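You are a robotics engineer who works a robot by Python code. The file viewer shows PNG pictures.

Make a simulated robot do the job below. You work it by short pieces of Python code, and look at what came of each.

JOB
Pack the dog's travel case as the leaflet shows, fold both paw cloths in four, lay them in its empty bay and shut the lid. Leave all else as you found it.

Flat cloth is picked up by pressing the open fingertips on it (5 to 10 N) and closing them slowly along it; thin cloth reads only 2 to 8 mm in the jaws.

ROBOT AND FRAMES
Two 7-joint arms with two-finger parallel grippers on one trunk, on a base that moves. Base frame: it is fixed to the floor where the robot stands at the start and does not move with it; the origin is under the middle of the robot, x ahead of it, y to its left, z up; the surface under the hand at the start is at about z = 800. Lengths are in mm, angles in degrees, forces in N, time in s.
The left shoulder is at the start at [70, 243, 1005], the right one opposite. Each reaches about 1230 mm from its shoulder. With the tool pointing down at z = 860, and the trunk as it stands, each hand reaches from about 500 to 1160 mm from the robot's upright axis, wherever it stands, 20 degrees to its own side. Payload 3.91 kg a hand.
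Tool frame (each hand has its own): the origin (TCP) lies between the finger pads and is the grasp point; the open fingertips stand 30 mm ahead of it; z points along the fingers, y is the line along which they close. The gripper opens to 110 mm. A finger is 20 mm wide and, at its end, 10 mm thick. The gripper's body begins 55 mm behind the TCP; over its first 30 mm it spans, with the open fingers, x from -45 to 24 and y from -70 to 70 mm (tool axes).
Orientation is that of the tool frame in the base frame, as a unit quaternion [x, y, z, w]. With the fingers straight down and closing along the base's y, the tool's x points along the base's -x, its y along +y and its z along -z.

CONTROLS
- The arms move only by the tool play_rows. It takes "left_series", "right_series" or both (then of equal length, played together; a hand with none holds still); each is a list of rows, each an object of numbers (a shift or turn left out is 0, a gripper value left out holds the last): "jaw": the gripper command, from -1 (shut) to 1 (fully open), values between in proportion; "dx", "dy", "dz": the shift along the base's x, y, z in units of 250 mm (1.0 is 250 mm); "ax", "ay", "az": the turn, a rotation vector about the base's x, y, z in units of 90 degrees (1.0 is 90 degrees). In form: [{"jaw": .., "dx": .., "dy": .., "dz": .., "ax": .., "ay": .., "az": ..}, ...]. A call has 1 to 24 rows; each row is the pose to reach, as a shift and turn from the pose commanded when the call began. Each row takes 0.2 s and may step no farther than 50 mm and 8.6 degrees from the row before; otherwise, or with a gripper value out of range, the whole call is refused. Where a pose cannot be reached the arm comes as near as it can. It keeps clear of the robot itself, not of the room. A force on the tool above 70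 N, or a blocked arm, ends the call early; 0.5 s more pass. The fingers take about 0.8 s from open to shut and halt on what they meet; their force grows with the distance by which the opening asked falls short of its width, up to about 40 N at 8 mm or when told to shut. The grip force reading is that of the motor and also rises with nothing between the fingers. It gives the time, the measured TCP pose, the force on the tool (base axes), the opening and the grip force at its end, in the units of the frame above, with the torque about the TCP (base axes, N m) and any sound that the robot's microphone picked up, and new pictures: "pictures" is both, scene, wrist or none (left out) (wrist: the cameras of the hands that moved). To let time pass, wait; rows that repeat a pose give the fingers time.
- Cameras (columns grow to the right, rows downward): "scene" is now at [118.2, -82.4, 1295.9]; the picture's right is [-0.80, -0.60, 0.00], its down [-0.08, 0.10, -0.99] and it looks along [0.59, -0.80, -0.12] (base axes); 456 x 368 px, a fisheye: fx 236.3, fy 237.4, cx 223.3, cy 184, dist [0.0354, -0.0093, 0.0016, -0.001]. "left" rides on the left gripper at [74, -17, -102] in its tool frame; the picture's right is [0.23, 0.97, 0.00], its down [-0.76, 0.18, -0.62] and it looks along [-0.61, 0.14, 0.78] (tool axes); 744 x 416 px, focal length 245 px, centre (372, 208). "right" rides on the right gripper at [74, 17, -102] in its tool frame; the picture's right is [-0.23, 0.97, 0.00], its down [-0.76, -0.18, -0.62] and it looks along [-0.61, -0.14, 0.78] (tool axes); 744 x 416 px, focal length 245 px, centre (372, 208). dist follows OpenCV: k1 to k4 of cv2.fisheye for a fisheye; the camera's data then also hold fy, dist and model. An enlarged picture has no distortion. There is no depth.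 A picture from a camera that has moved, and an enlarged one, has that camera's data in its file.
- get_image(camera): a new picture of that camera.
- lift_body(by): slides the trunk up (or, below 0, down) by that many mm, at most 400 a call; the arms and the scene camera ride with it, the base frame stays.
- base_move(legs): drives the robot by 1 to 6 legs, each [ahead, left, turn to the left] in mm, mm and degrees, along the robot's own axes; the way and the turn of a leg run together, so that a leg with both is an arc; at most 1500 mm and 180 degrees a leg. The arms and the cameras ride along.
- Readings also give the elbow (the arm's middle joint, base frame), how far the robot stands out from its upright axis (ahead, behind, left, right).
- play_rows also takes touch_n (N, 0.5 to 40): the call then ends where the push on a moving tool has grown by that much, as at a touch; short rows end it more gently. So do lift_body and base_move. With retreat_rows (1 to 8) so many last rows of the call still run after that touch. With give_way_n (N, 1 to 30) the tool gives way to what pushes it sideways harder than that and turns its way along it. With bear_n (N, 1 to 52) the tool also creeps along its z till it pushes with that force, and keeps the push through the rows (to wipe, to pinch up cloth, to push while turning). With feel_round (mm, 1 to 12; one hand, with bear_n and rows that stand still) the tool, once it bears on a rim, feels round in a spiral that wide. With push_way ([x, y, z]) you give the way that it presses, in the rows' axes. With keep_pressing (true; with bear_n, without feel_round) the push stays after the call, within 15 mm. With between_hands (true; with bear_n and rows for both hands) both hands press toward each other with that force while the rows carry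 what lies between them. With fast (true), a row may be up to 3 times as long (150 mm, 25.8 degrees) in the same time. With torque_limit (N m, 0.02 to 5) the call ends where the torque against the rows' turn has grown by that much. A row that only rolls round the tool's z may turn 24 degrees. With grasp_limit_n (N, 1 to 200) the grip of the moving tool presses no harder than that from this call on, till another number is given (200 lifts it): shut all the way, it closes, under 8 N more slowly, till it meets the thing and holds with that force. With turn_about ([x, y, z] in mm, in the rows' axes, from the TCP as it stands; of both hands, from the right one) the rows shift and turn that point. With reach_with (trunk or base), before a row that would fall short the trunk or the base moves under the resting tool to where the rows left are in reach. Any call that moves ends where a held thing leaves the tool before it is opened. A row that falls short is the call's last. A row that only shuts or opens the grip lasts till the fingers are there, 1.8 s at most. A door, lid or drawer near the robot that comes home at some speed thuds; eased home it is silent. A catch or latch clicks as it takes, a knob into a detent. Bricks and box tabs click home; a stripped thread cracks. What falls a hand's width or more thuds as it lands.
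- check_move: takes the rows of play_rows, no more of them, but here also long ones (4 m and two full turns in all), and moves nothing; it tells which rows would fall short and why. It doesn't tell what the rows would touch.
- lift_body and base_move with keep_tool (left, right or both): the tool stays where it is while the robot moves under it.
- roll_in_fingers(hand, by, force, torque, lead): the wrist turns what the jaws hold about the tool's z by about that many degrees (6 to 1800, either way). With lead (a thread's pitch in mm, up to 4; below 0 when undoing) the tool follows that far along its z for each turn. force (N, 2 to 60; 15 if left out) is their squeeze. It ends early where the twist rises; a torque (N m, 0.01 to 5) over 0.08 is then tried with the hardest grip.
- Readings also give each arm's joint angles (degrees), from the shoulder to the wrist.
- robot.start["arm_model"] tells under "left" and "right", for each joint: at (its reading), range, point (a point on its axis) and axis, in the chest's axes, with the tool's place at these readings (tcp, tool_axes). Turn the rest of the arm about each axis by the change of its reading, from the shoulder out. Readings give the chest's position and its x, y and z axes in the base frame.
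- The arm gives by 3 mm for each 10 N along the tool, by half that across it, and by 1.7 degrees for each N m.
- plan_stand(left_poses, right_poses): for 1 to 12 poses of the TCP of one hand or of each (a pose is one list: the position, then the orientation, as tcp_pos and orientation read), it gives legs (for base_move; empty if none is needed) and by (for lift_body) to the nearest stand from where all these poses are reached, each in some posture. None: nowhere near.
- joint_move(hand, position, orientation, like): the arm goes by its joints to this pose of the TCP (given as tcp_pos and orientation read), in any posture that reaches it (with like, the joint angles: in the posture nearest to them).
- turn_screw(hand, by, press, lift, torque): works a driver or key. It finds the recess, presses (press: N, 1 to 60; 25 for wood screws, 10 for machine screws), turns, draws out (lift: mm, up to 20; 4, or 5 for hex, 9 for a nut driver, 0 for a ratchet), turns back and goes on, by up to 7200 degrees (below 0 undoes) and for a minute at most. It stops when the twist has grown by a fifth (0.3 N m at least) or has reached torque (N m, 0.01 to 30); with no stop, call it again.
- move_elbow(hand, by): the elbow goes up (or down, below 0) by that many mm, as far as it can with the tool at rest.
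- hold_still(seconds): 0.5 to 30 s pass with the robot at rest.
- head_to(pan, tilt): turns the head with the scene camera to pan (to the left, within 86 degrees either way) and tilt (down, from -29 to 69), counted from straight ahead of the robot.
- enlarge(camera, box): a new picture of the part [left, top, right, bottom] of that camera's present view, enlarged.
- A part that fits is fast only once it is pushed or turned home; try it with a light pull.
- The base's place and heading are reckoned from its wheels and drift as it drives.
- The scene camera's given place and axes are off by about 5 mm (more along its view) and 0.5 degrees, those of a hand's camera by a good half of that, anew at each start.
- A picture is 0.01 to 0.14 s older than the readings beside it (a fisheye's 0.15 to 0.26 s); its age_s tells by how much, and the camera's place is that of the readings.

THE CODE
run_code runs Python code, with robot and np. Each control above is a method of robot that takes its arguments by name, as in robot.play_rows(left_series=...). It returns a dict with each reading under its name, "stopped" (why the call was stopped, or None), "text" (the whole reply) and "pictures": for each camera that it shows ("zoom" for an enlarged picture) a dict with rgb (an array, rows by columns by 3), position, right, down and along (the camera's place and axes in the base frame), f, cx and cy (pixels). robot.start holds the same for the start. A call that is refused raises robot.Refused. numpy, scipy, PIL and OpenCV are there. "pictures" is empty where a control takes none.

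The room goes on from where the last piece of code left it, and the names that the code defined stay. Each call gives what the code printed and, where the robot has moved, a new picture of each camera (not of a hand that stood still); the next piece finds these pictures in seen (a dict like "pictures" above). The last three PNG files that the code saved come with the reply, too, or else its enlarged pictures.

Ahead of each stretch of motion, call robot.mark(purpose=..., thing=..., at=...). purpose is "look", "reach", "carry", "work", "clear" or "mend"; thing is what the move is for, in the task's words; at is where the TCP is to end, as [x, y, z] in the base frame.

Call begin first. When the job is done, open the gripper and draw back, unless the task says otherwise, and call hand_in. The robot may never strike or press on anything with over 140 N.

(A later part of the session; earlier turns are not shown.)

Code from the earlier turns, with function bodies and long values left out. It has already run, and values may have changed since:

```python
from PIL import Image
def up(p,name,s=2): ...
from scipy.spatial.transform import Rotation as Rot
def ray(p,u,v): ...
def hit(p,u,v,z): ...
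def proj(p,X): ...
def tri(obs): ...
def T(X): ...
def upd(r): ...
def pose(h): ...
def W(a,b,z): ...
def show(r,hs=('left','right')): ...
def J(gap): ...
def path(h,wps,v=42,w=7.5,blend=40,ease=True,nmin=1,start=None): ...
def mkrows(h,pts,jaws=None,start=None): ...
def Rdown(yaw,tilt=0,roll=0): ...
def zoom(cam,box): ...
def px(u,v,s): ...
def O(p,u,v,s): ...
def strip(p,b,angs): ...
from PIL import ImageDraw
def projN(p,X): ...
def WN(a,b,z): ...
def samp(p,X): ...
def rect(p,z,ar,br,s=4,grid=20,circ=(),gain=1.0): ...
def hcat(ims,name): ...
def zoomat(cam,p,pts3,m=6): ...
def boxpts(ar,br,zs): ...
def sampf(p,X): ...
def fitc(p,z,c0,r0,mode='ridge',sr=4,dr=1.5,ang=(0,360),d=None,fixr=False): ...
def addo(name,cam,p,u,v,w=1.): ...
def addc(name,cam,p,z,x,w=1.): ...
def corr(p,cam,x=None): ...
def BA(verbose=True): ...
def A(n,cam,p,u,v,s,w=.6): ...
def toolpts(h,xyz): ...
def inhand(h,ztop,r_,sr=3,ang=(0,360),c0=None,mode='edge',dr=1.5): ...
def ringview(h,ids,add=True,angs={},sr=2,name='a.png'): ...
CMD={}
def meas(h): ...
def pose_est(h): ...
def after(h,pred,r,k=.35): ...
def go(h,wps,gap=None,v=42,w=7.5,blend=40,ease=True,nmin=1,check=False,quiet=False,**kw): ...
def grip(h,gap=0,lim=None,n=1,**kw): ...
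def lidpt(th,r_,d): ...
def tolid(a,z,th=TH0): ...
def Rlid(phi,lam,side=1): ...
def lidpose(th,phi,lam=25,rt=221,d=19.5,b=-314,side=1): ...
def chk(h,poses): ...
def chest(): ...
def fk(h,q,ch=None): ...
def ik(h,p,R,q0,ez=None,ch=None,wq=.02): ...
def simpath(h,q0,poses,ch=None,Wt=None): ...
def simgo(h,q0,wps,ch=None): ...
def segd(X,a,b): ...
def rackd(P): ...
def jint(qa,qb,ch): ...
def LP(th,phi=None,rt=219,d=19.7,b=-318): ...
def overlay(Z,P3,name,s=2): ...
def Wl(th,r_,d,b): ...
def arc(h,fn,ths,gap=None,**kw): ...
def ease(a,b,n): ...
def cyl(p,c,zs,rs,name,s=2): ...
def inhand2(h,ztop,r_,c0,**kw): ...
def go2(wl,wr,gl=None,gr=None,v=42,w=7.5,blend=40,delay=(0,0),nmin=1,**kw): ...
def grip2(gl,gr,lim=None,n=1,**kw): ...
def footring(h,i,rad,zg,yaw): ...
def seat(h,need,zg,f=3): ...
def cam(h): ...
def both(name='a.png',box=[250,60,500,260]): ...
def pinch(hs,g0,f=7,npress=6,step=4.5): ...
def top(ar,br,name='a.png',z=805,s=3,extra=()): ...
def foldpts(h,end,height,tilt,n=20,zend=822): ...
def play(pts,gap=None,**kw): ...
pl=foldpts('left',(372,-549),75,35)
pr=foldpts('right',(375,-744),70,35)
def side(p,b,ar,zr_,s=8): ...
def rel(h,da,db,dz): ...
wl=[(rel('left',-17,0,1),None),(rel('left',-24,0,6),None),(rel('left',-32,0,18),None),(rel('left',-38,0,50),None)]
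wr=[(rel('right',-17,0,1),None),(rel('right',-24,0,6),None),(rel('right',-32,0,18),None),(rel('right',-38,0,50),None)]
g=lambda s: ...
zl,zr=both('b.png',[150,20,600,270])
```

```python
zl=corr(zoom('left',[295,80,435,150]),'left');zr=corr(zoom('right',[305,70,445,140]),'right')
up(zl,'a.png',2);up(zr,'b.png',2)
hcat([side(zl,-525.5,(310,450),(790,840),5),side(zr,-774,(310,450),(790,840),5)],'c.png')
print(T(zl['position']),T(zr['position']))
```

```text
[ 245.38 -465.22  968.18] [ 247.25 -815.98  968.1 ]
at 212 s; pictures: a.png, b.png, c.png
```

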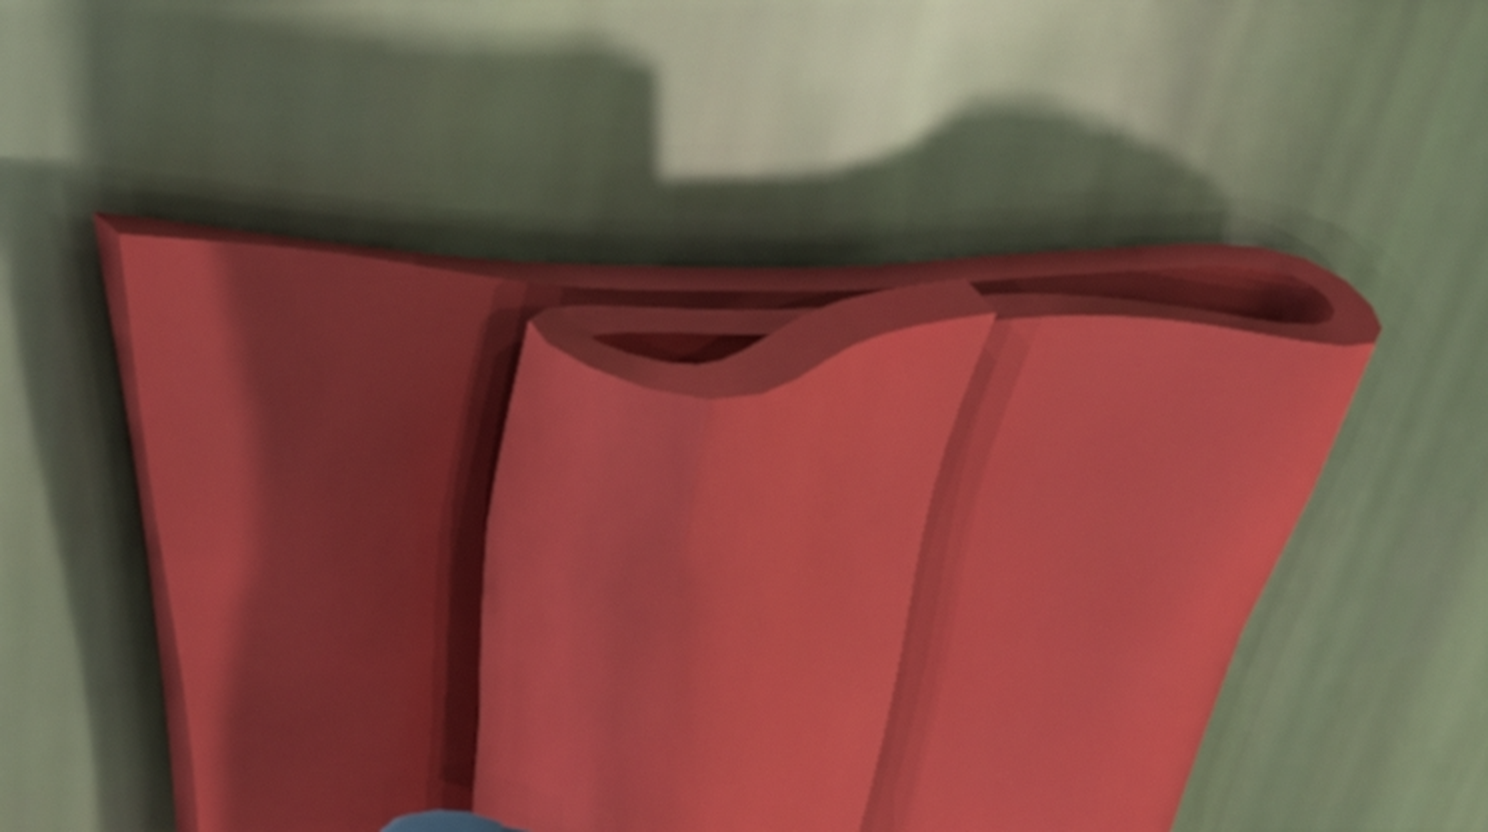

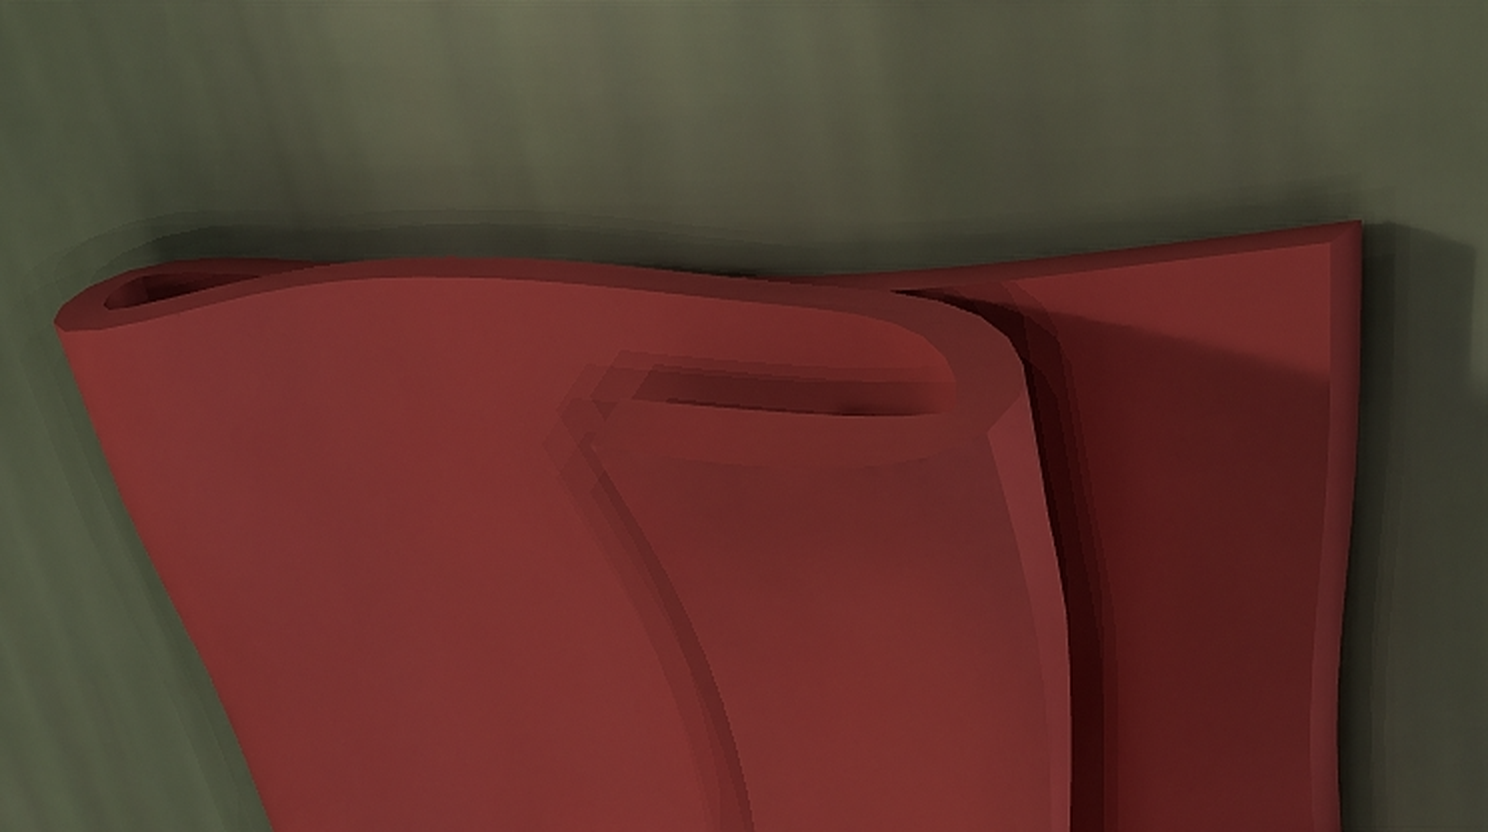

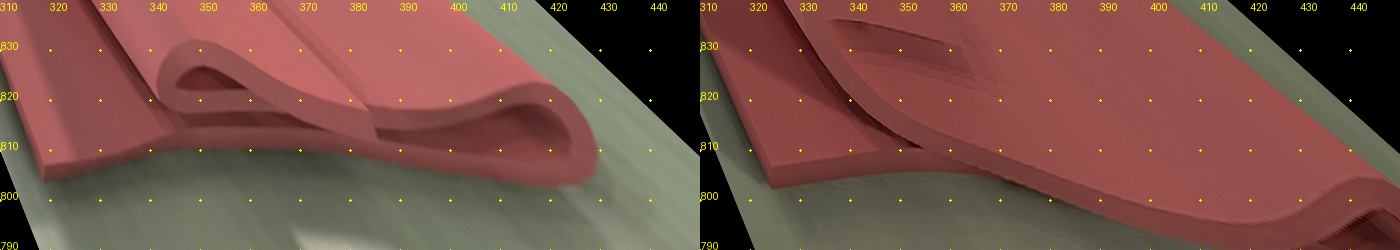

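```python
robot.mark(purpose='mend',thing='red paw cloth (brush the hem out)',at=list(W(295,-562,842)))
r=go2([(W(385,-562,885),Rdown(-90)),(W(393,-562,843),None)],[(W(385,-736,885),Rdown(90)),(W(393,-736,843),None)],gl=0,gr=0,v=25,blend=15)
r=go2([(W(385,-562,842),None),(W(295,-562,842),None)],[(W(385,-736,842),None),(W(295,-736,842),None)],v=9,blend=0)
zl,zr=both('b.png',[150,20,600,270])
Zc=top((260,480),(-810,-490),s=3)
```

```text
t 213.7 stopped None base [-275.3, -195.4, -17.5]
left T [ 394.25 -562.69  841.3 ] q [0.807, 0.59, 0.001, 0.002] F [-0.8, 0.2, 1.5] tq [0.0, 0.01, -0.05] gap 0.3 gf 31.0
   elbowT [ 372.93  -60.77 1070.6 ] j [70.1, 0.8, -95.2, 91.8, 69.1, -85.2, 2.7]
right T [ 392.57 -737.59  841.2 ] q [-0.593, 0.805, 0.0, 0.0] F [0.1, -0.2, -0.1] tq [0.0, -0.04, 0.0] gap 0.0 gf 30.4
   elbowT [   36.42 -1026.04  1228.  ] j [83.7, 74.8, -111.2, 116.5, 75.0, -66.5, -45.1]
t 216.8 stopped None base [-275.3, -195.4, -17.5]
left T [ 294.79 -560.5   841.  ] q [0.807, 0.59, 0.002, 0.003] F [-0.3, -0.3, 1.0] tq [-0.02, 0.01, 0.03] gap 0.3 gf 30.0
   elbowT [ 365.14  -61.34 1057.  ] j [68.2, 0.5, -97.5, 101.5, 66.3, -87.1, 13.1]
right T [ 294.91 -737.14  839.7 ] q [-0.593, 0.805, -0.001, 0.0] F [-0.2, 0.1, 0.8] tq [-0.05, -0.04, 0.0] gap 0.0 gf 31.2
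   elbowT [  -39.98 -1045.09  1232.6 ] j [81.0, 82.7, -112.4, 126.7, 68.5, -66.0, -41.4]
at 217 s; pictures: scene, right, left, b.png, a.png
```

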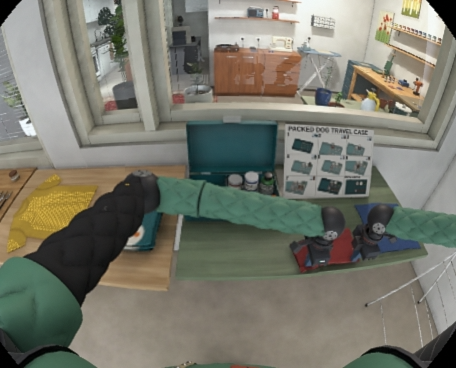

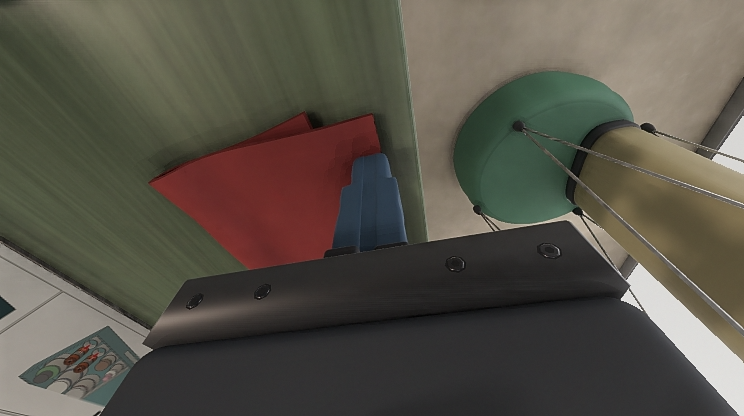

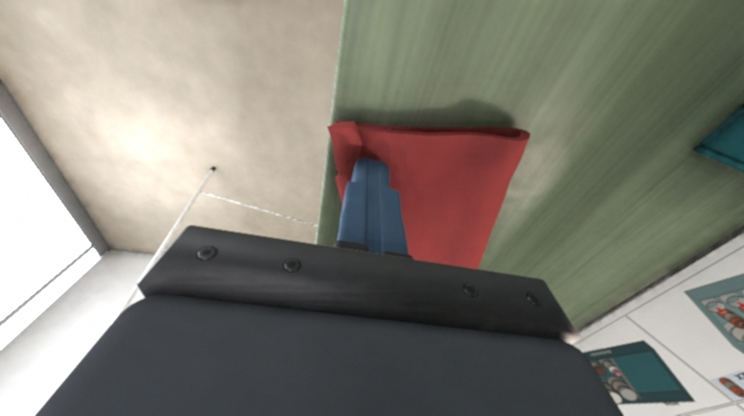

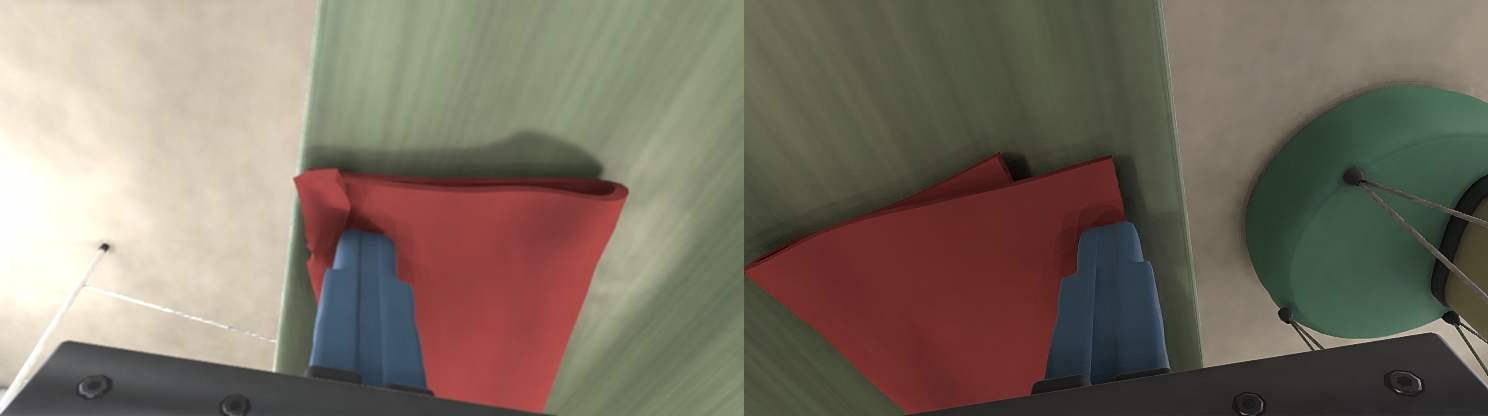

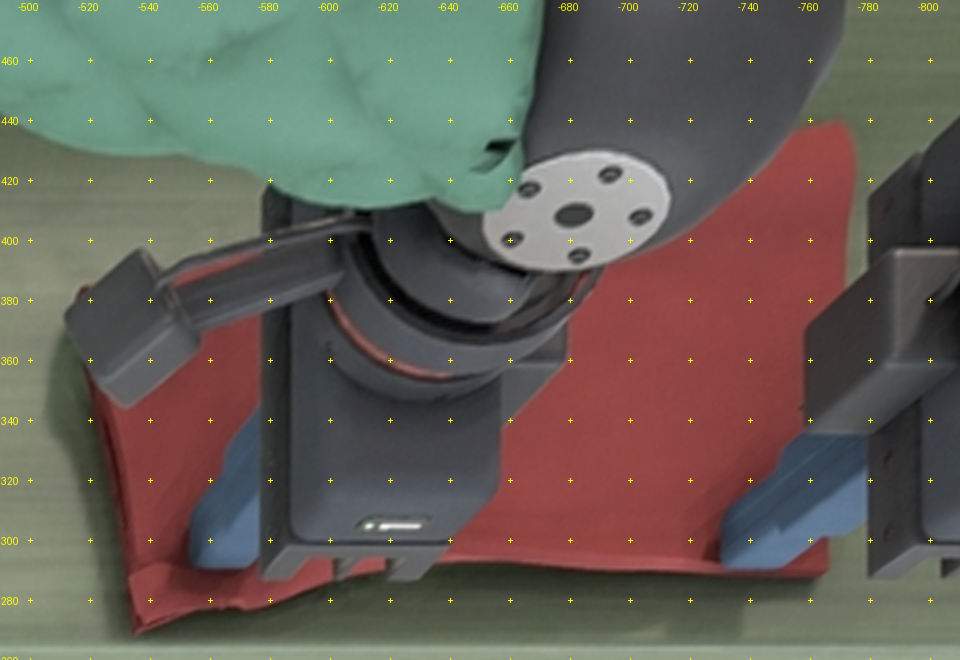

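```python
robot.mark(purpose='mend',thing='red paw cloth (lift off and look)',at=list(W(360,-550,940)))
r=go2([(W(293,-560,875),None),(W(350,-550,950),None)],[(W(293,-737,875),None),(W(370,-745,950),None)],gl=lambda s:0 if s<1 else 60,gr=lambda s:0 if s<1 else 60,v=25,blend=10)
zl,zr=both('b.png',[150,20,600,270])
hcat([rect(cam('left'),807,(250,470),(-700,-490),s=3.4,grid=10),rect(cam('right'),807,(250,470),(-810,-600),s=3.4,grid=10)],'a.png')
Zc=top((250,480),(-810,-490),s=3,name='c.png')
```

```text
t 218.8 stopped None base [-275.3, -195.4, -17.5]
left T [ 352.41 -550.72  949.1 ] q [0.807, 0.59, 0.002, 0.002] F [0.5, -0.2, 0.3] tq [-0.01, 0.03, -0.01] gap 59.6 gf 0.1
   elbowT [ 388.18  -47.26 1119.6 ] j [74.7, 2.2, -90.6, 101.7, 74.0, -91.8, 9.2]
right T [ 370.14 -743.61  948.6 ] q [-0.593, 0.805, 0.0, 0.0] F [0.1, 0.0, 0.4] tq [-0.01, 0.0, -0.03] gap 60.5 gf 0.1
   elbowT [  -16.29 -1046.75  1247.9 ] j [88.4, 81.0, -104.8, 123.2, 80.1, -76.4, -46.9]
at 219 s; pictures: scene, right, left, b.png, a.png, c.png
```

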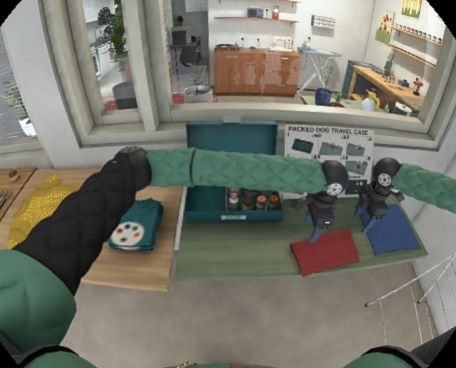

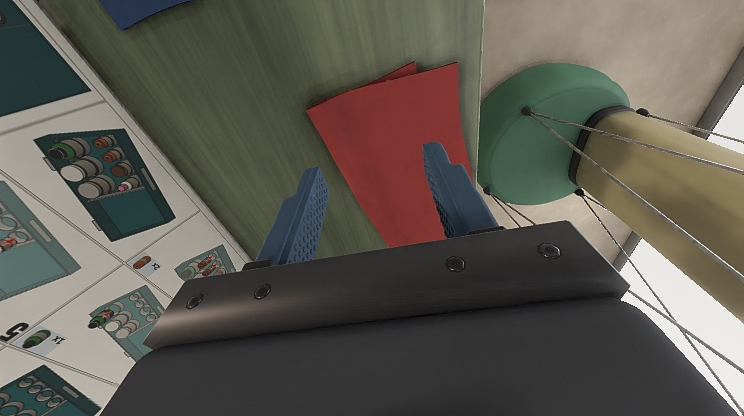

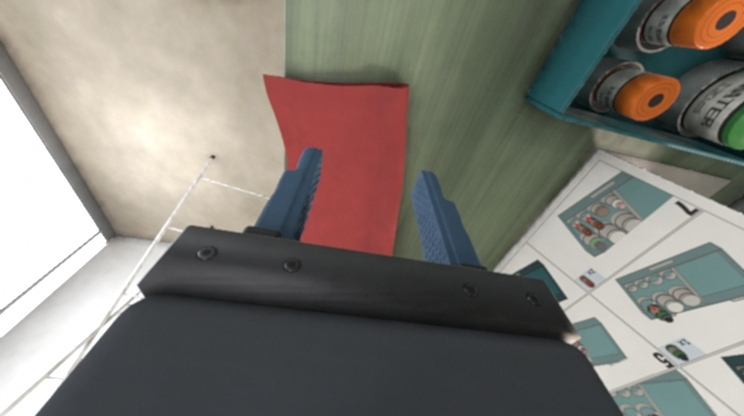

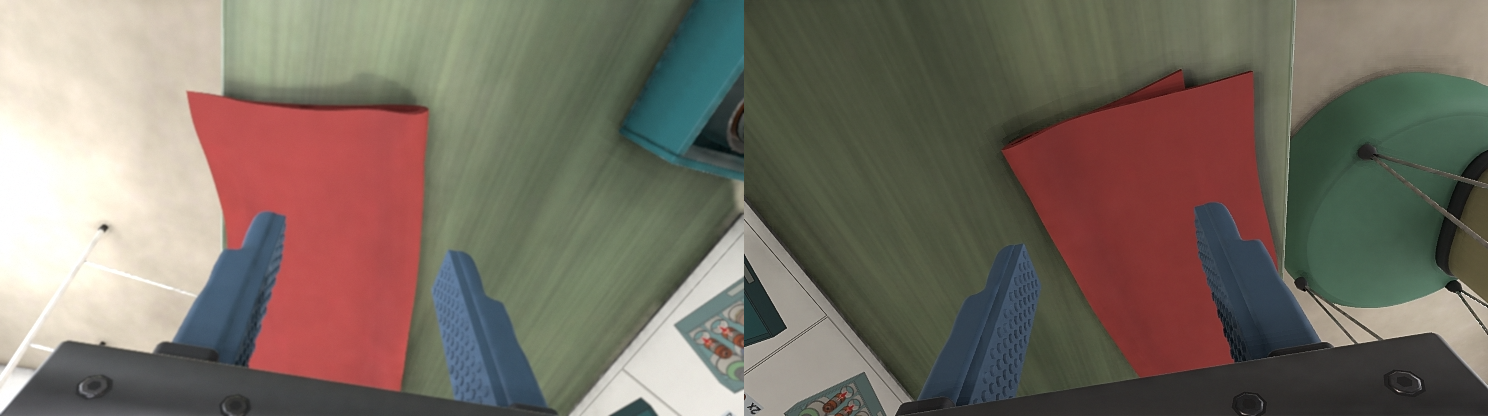

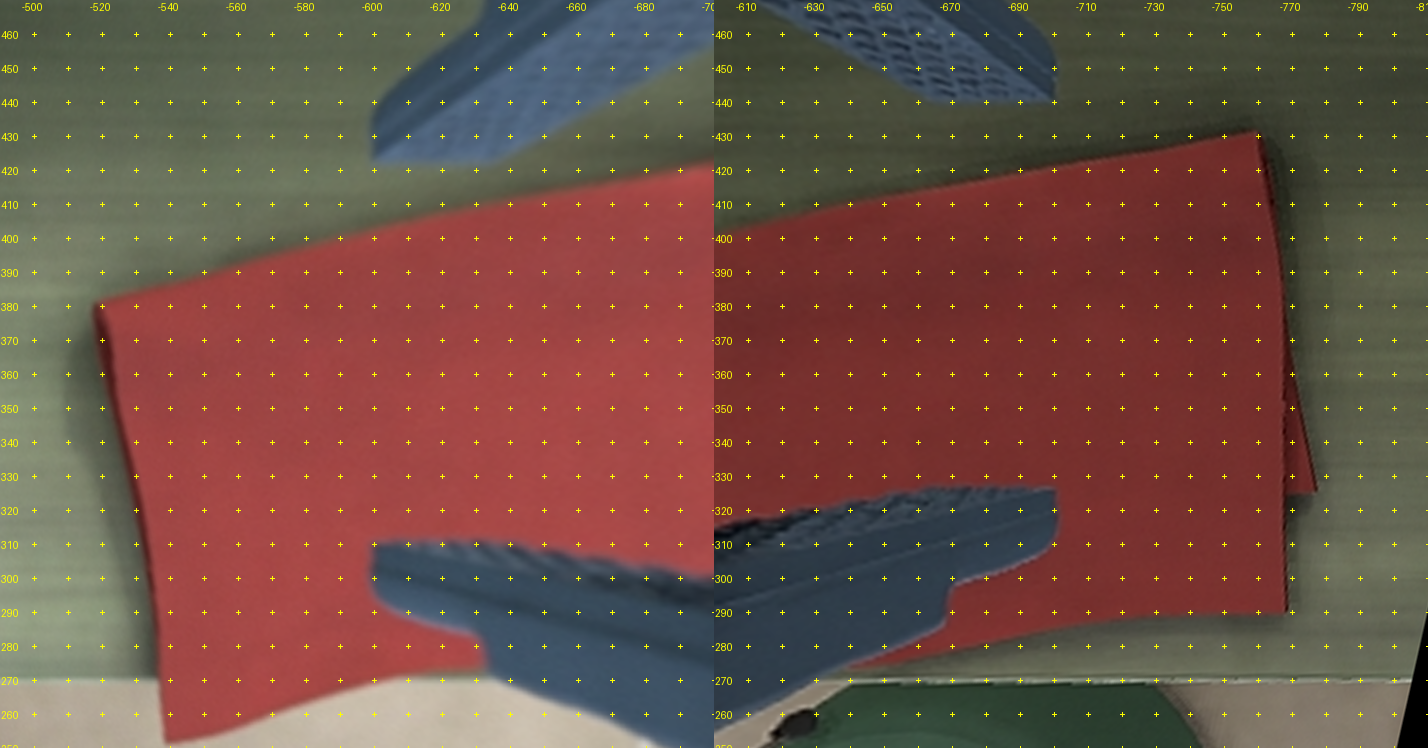

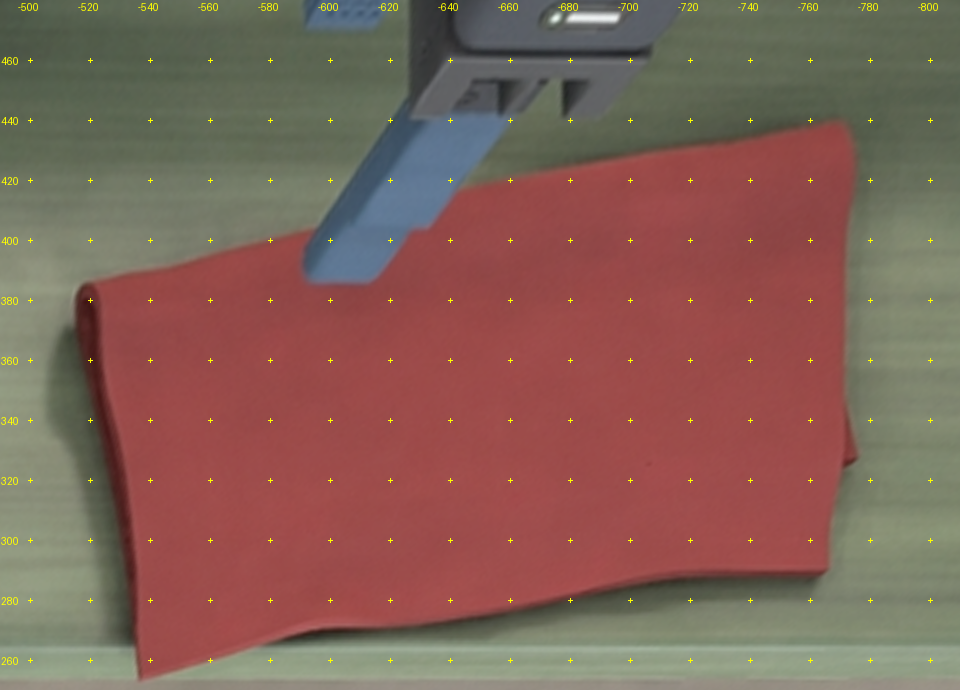

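```python
robot.mark(purpose='mend',thing='red paw cloth (slide it straight)',at=list(W(390,-550,837)))
r=go('left',[(W(330,-558,841),Rdown(-90))],gap=50,v=30)
st=pose_est('left')
pts=[st+(0,)]*2+path('left',[(st[0]+W(58,6,0),Rdown(-98))],v=10,start=st)
r=play({'left':pts},bear_n=2.5)
CMD['left']=(meas('left')[0],pts[-1][1]);t=T(meas('left')[0])
r=go2([(W(t[0],t[1],880),None),(W(330,-565,915),Rdown(0))],[(W(320,-738,915),Rdown(0))],gl=54,gr=54,v=25,w=8.3,blend=10)
hcat([rect(cam('left'),807,(270,470),(-660,-490),s=4,grid=10),rect(cam('right'),807,(270,470),(-810,-640),s=4,grid=10)],'a.png')
zl,zr=both('b.png',[200,10,550,210])
```

```text
t 220.4 stopped None base [-275.3, -195.4, -17.5]
left T [ 329.14 -558.05  840.7 ] q [0.805, 0.594, 0.002, 0.0] F [-0.2, 0.3, 0.0] tq [-0.03, -0.02, -0.01] gap 50.6 gf 0.1
   elbowT [ 368.05  -55.6  1059.4 ] j [68.9, 0.9, -96.7, 98.4, 67.5, -86.5, 9.8]
t 222.8 stopped None base [-275.3, -195.4, -17.5]
left T [ 385.95 -553.67  838.3 ] q [0.844, 0.536, -0.001, -0.001] F [-1.3, -0.7, 1.4] tq [0.0, 0.05, -0.01] gap 50.6 gf 0.1
   elbowT [ 371.63  -51.64 1072.4 ] j [70.2, 1.7, -96.0, 93.0, 69.5, -84.6, -4.4]
t 226.3 stopped None base [-275.3, -195.4, -17.5]
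left T [ 332.96 -564.5   915.  ] q [0.154, 0.988, 0.001, 0.0] F [0.6, -0.5, 0.2] tq [0.0, 0.0, -0.04] gap 54.5 gf 0.1
   elbowT [ 352.04  -64.   1020.3 ] j [63.4, 0.3, -84.1, 100.8, 64.2, -99.9, 96.7]
right T [ 318.19 -737.14  915.8 ] q [0.154, 0.988, 0.002, -0.003] F [-0.2, 0.5, 0.2] tq [0.04, 0.01, 0.0] gap 54.4 gf 0.1
   elbowT [  -49.03 -1050.67  1238.8 ] j [83.9, 84.1, -105.0, 127.8, 76.0, -73.9, 45.8]
at 226 s; pictures: scene, right, left, a.png, b.png
```

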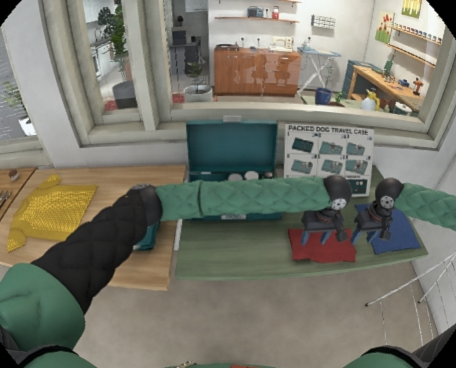

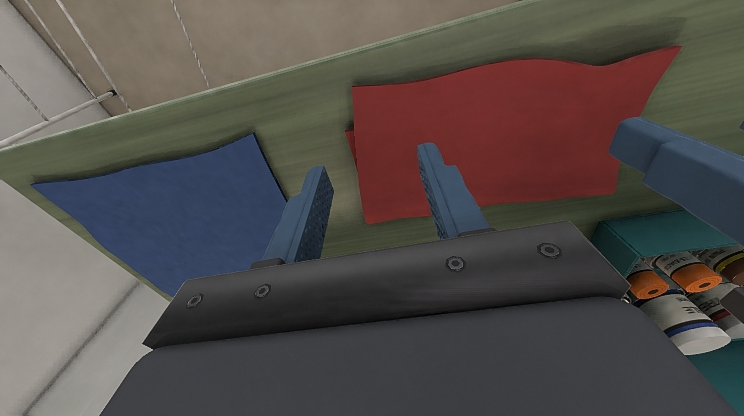

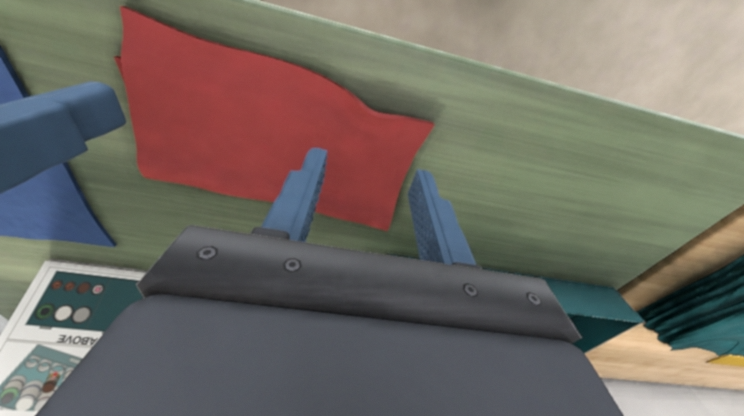

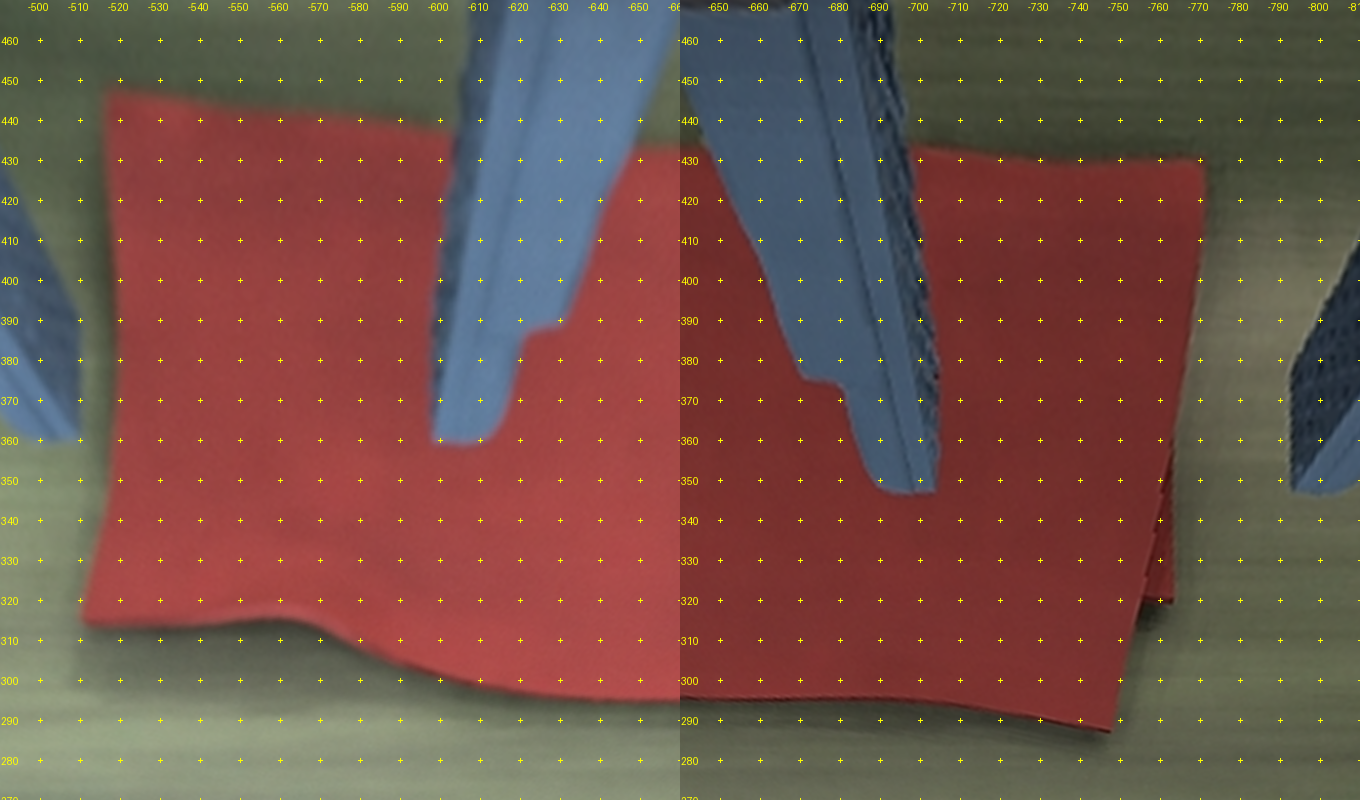

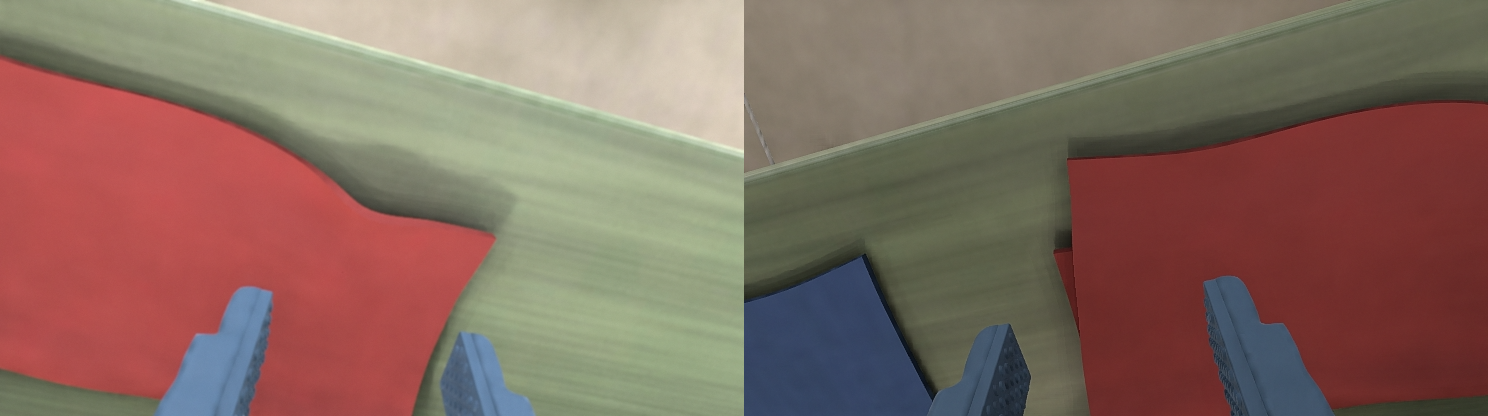

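```python
robot.mark(purpose='mend',thing='red paw cloth (take it at its middle line)',at=list(W(419,-545,838)))
r=go2([(W(415,-545,885),Rdown(-92)),(W(419,-545,858),None)],[(W(405,-744,885),Rdown(88)),(W(408,-744,858),None)],gl=44,gr=44,v=25,w=8.3,blend=10)
zl,zr=both('b.png',[270,80,480,220])
hcat([rect(zl,812,(370,470),(-580,-495),s=7,grid=10),rect(zr,812,(370,470),(-800,-715),s=7,grid=10)],'a.png')
print(T(zl['position']),T(zr['position']))
```

```text
t 229.5 stopped None base [-275.3, -195.4, -17.5]
left T [ 419.52 -545.39  858.5 ] q [0.815, 0.579, -0.003, -0.001] F [-0.5, -0.2, 0.5] tq [0.01, -0.01, -0.01] gap 44.4 gf 0.1
   elbowT [ 378.55  -42.01 1078.9 ] j [70.9, 2.7, -93.3, 91.4, 70.7, -86.0, -1.8]
right T [ 408.85 -743.68  858.8 ] q [-0.579, 0.815, 0.001, -0.002] F [-0.4, -0.2, 0.6] tq [-0.01, -0.06, -0.01] gap 44.2 gf 0.0
   elbowT [   36.65 -1027.43  1232.1 ] j [85.3, 74.6, -110.6, 115.2, 76.9, -68.1, -44.7]
[ 408.12 -466.78  960.55] [ 388.91 -817.08  958.05]
at 229 s; pictures: scene, right, left, b.png, a.png
```

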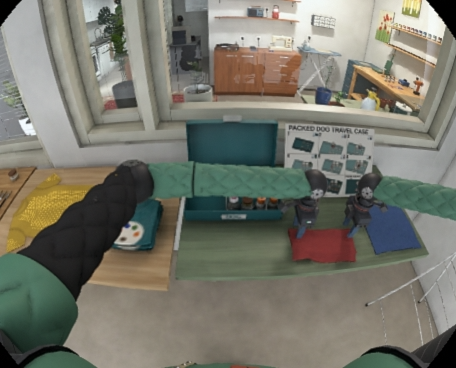

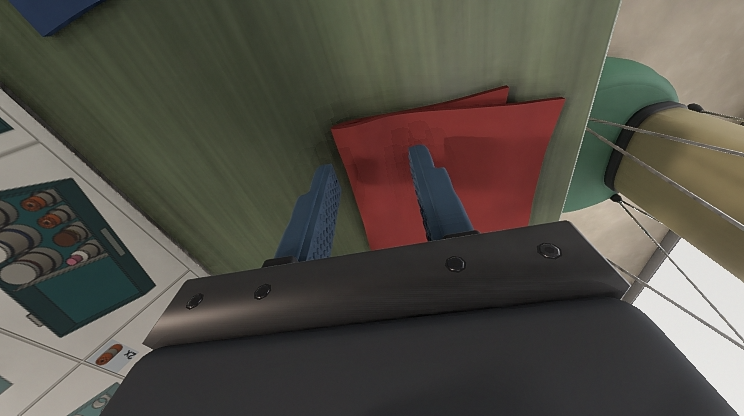

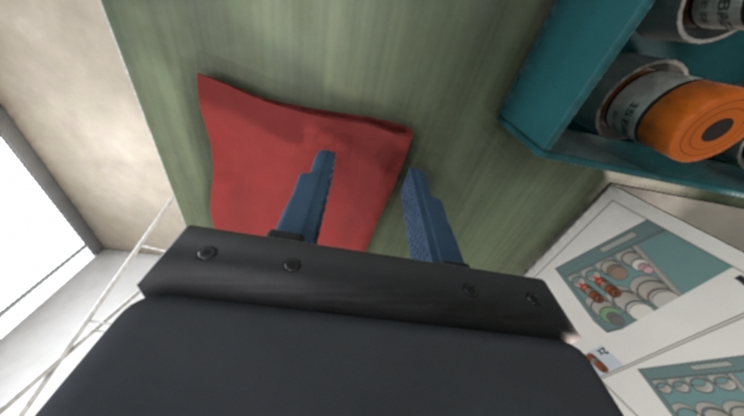

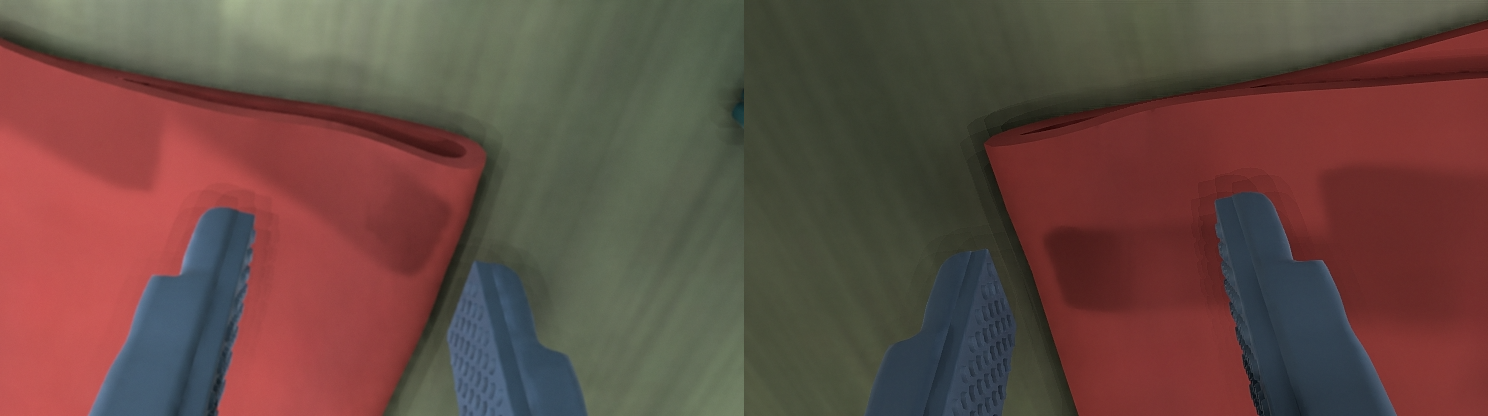

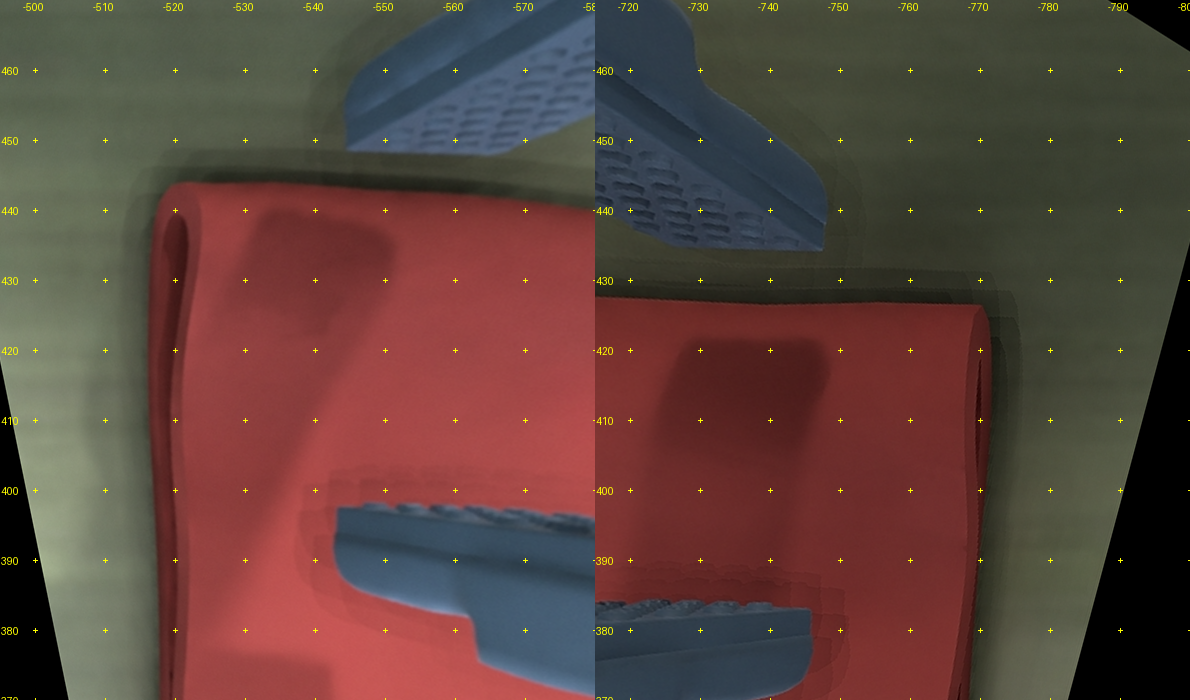

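```python
r=go2([(W(425,-545,841),None)],[(W(409.5,-744,841),None)],v=8)
r=pinch(('left','right'),44,f=4,npress=3,step=4.5)
zl,zr=both('b.png',[270,80,480,220])
hcat([rect(cam('left'),807,(270,470),(-660,-490),s=4,grid=10),rect(cam('right'),807,(270,470),(-810,-640),s=4,grid=10)],'a.png')
```

```text
t 230.7 stopped None base [-275.3, -195.4, -17.5]
left T [ 426.52 -544.97  840.  ] q [0.815, 0.579, -0.003, -0.002] F [-0.8, 0.4, 0.3] tq [0.03, 0.02, 0.04] gap 44.4 gf 0.2
   elbowT [ 374.15  -44.34 1069.4 ] j [70.0, 2.6, -93.9, 89.9, 70.0, -85.0, -2.8]
right T [ 409.45 -743.91  840.6 ] q [-0.578, 0.816, 0.001, -0.002] F [0.9, 0.3, 0.0] tq [-0.02, -0.03, 0.06] gap 44.2 gf 0.0
   elbowT [   46.06 -1022.68  1224.5 ] j [83.8, 73.8, -110.8, 114.1, 76.1, -66.6, -44.6]
t 239.0 stopped None base [-275.3, -195.4, -17.5]
left T [ 425.21 -543.81  836.3 ] q [0.817, 0.576, -0.001, -0.003] F [-1.0, -0.3, 4.5] tq [0.01, 0.06, -0.03] gap 8.4 gf 37.7
   elbowT [ 374.65  -46.6  1068.8 ] j [69.8, 2.5, -94.1, 89.6, 69.7, -85.0, -3.3]
right T [ 410.33 -742.37  838.  ] q [-0.577, 0.817, -0.001, 0.001] F [2.1, 0.4, 5.2] tq [0.02, -0.04, -0.03] gap 7.7 gf 18.5
   elbowT [   47.64 -1024.38  1225.8 ] j [83.4, 73.7, -110.6, 113.9, 75.8, -66.2, -44.4]
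at 239 s; pictures: scene, right, left, b.png, a.png
```

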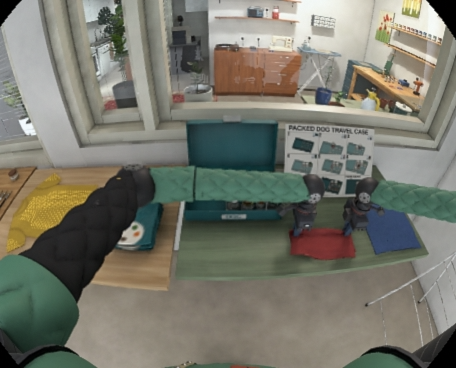

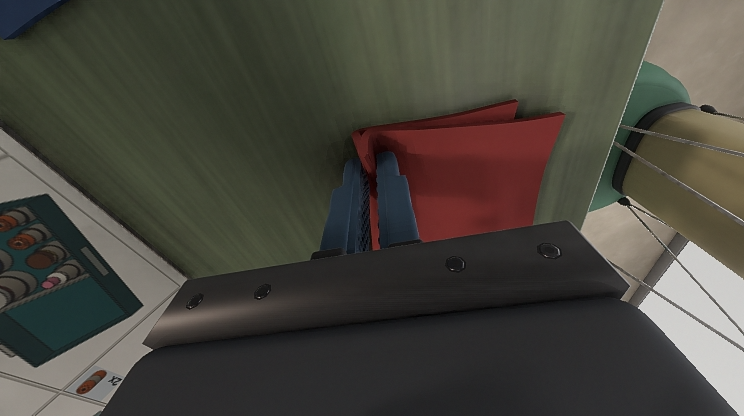

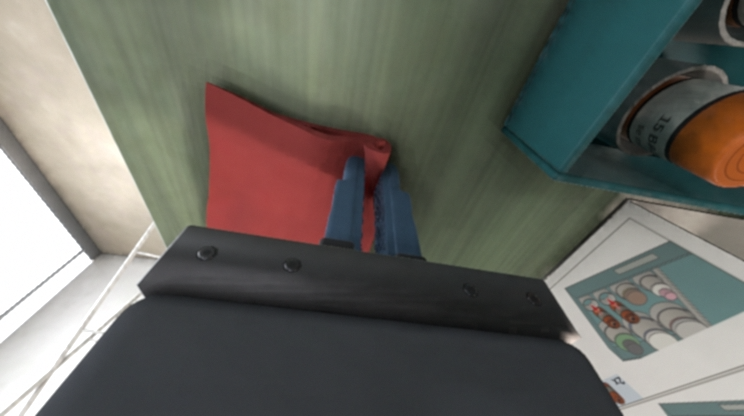

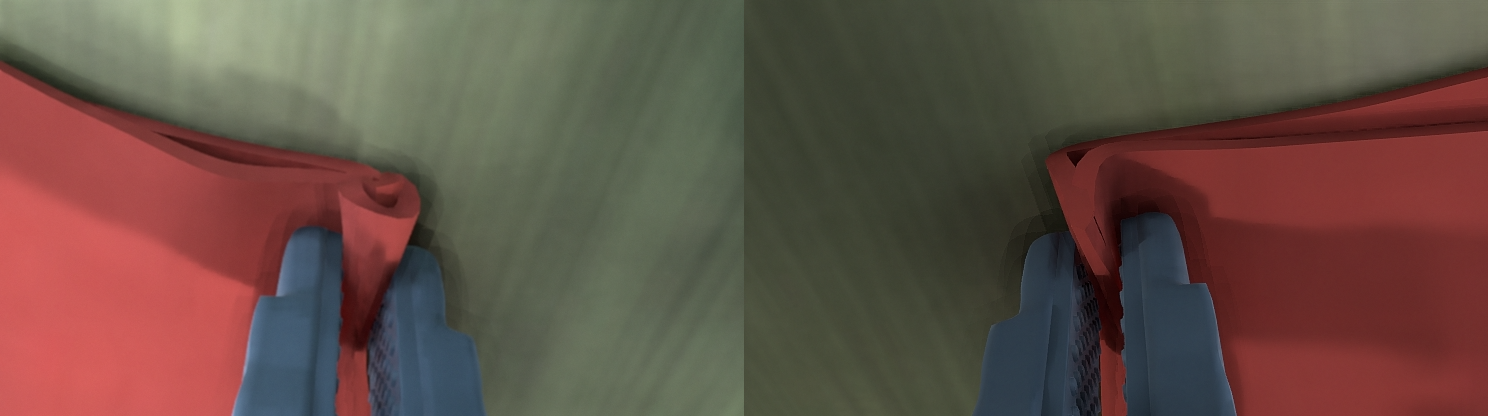

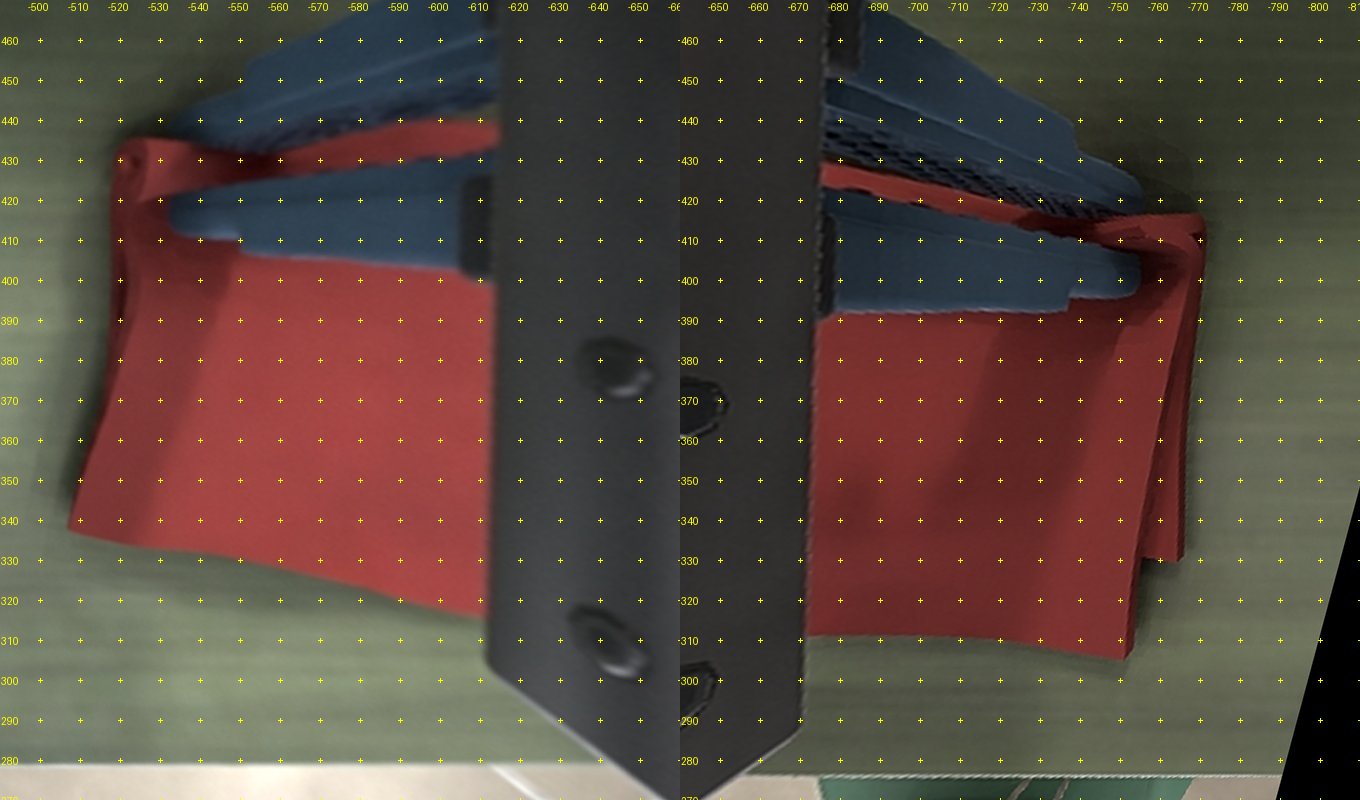

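```python
def tipwp(a,b,z,R): return (W(a,b,z)-R.apply([0,0,30]),R)
def lean(R,da,db,deg):
    """lean the tool so that its wrist goes toward (da,db)"""
    u=W(da,db,0);u/=np.linalg.norm(u);return Rot.from_rotvec(np.cross([0,0,1.],u)*np.radians(deg))*R
Rl,Rr=Rdown(-90),Rdown(90)
robot.mark(purpose='mend',thing='red paw cloth (hang it from its middle)',at=list(W(375,-544,965)))
r=go2([tipwp(418,-544,850,Rl),tipwp(375,-544,935,Rl)],[tipwp(405,-742,850,Rr),tipwp(375,-742,935,Rr)],v=16,blend=20)
S=cam('scene');Zc=corr(zoomat('scene',S,boxpts((330,420),(-790,-500),[800,950])),'scene');up(Zc,'a.png',2)
zl,zr=both('b.png',[270,30,480,220])
```

```text
t 241.7 stopped None base [-275.3, -195.4, -17.5]
left T [ 376.45 -545.13  963.5 ] q [0.807, 0.591, -0.001, -0.002] F [-0.3, -0.7, -0.2] tq [-0.01, 0.01, -0.08] gap 8.6 gf 36.6
   elbowT [ 390.73  -36.39 1120.2 ] j [75.1, 2.9, -88.5, 100.1, 75.2, -93.0, 6.7]
right T [ 374.66 -743.66  964.3 ] q [-0.589, 0.808, 0.001, 0.0] F [-0.1, 0.0, -0.1] tq [0.0, -0.03, -0.02] gap 6.1 gf 13.0
   elbowT [  -17.29 -1042.24  1251.4 ] j [91.8, 81.0, -106.2, 123.2, 81.7, -77.5, -46.6]
at 243 s; pictures: scene, right, left, a.png, b.png
```

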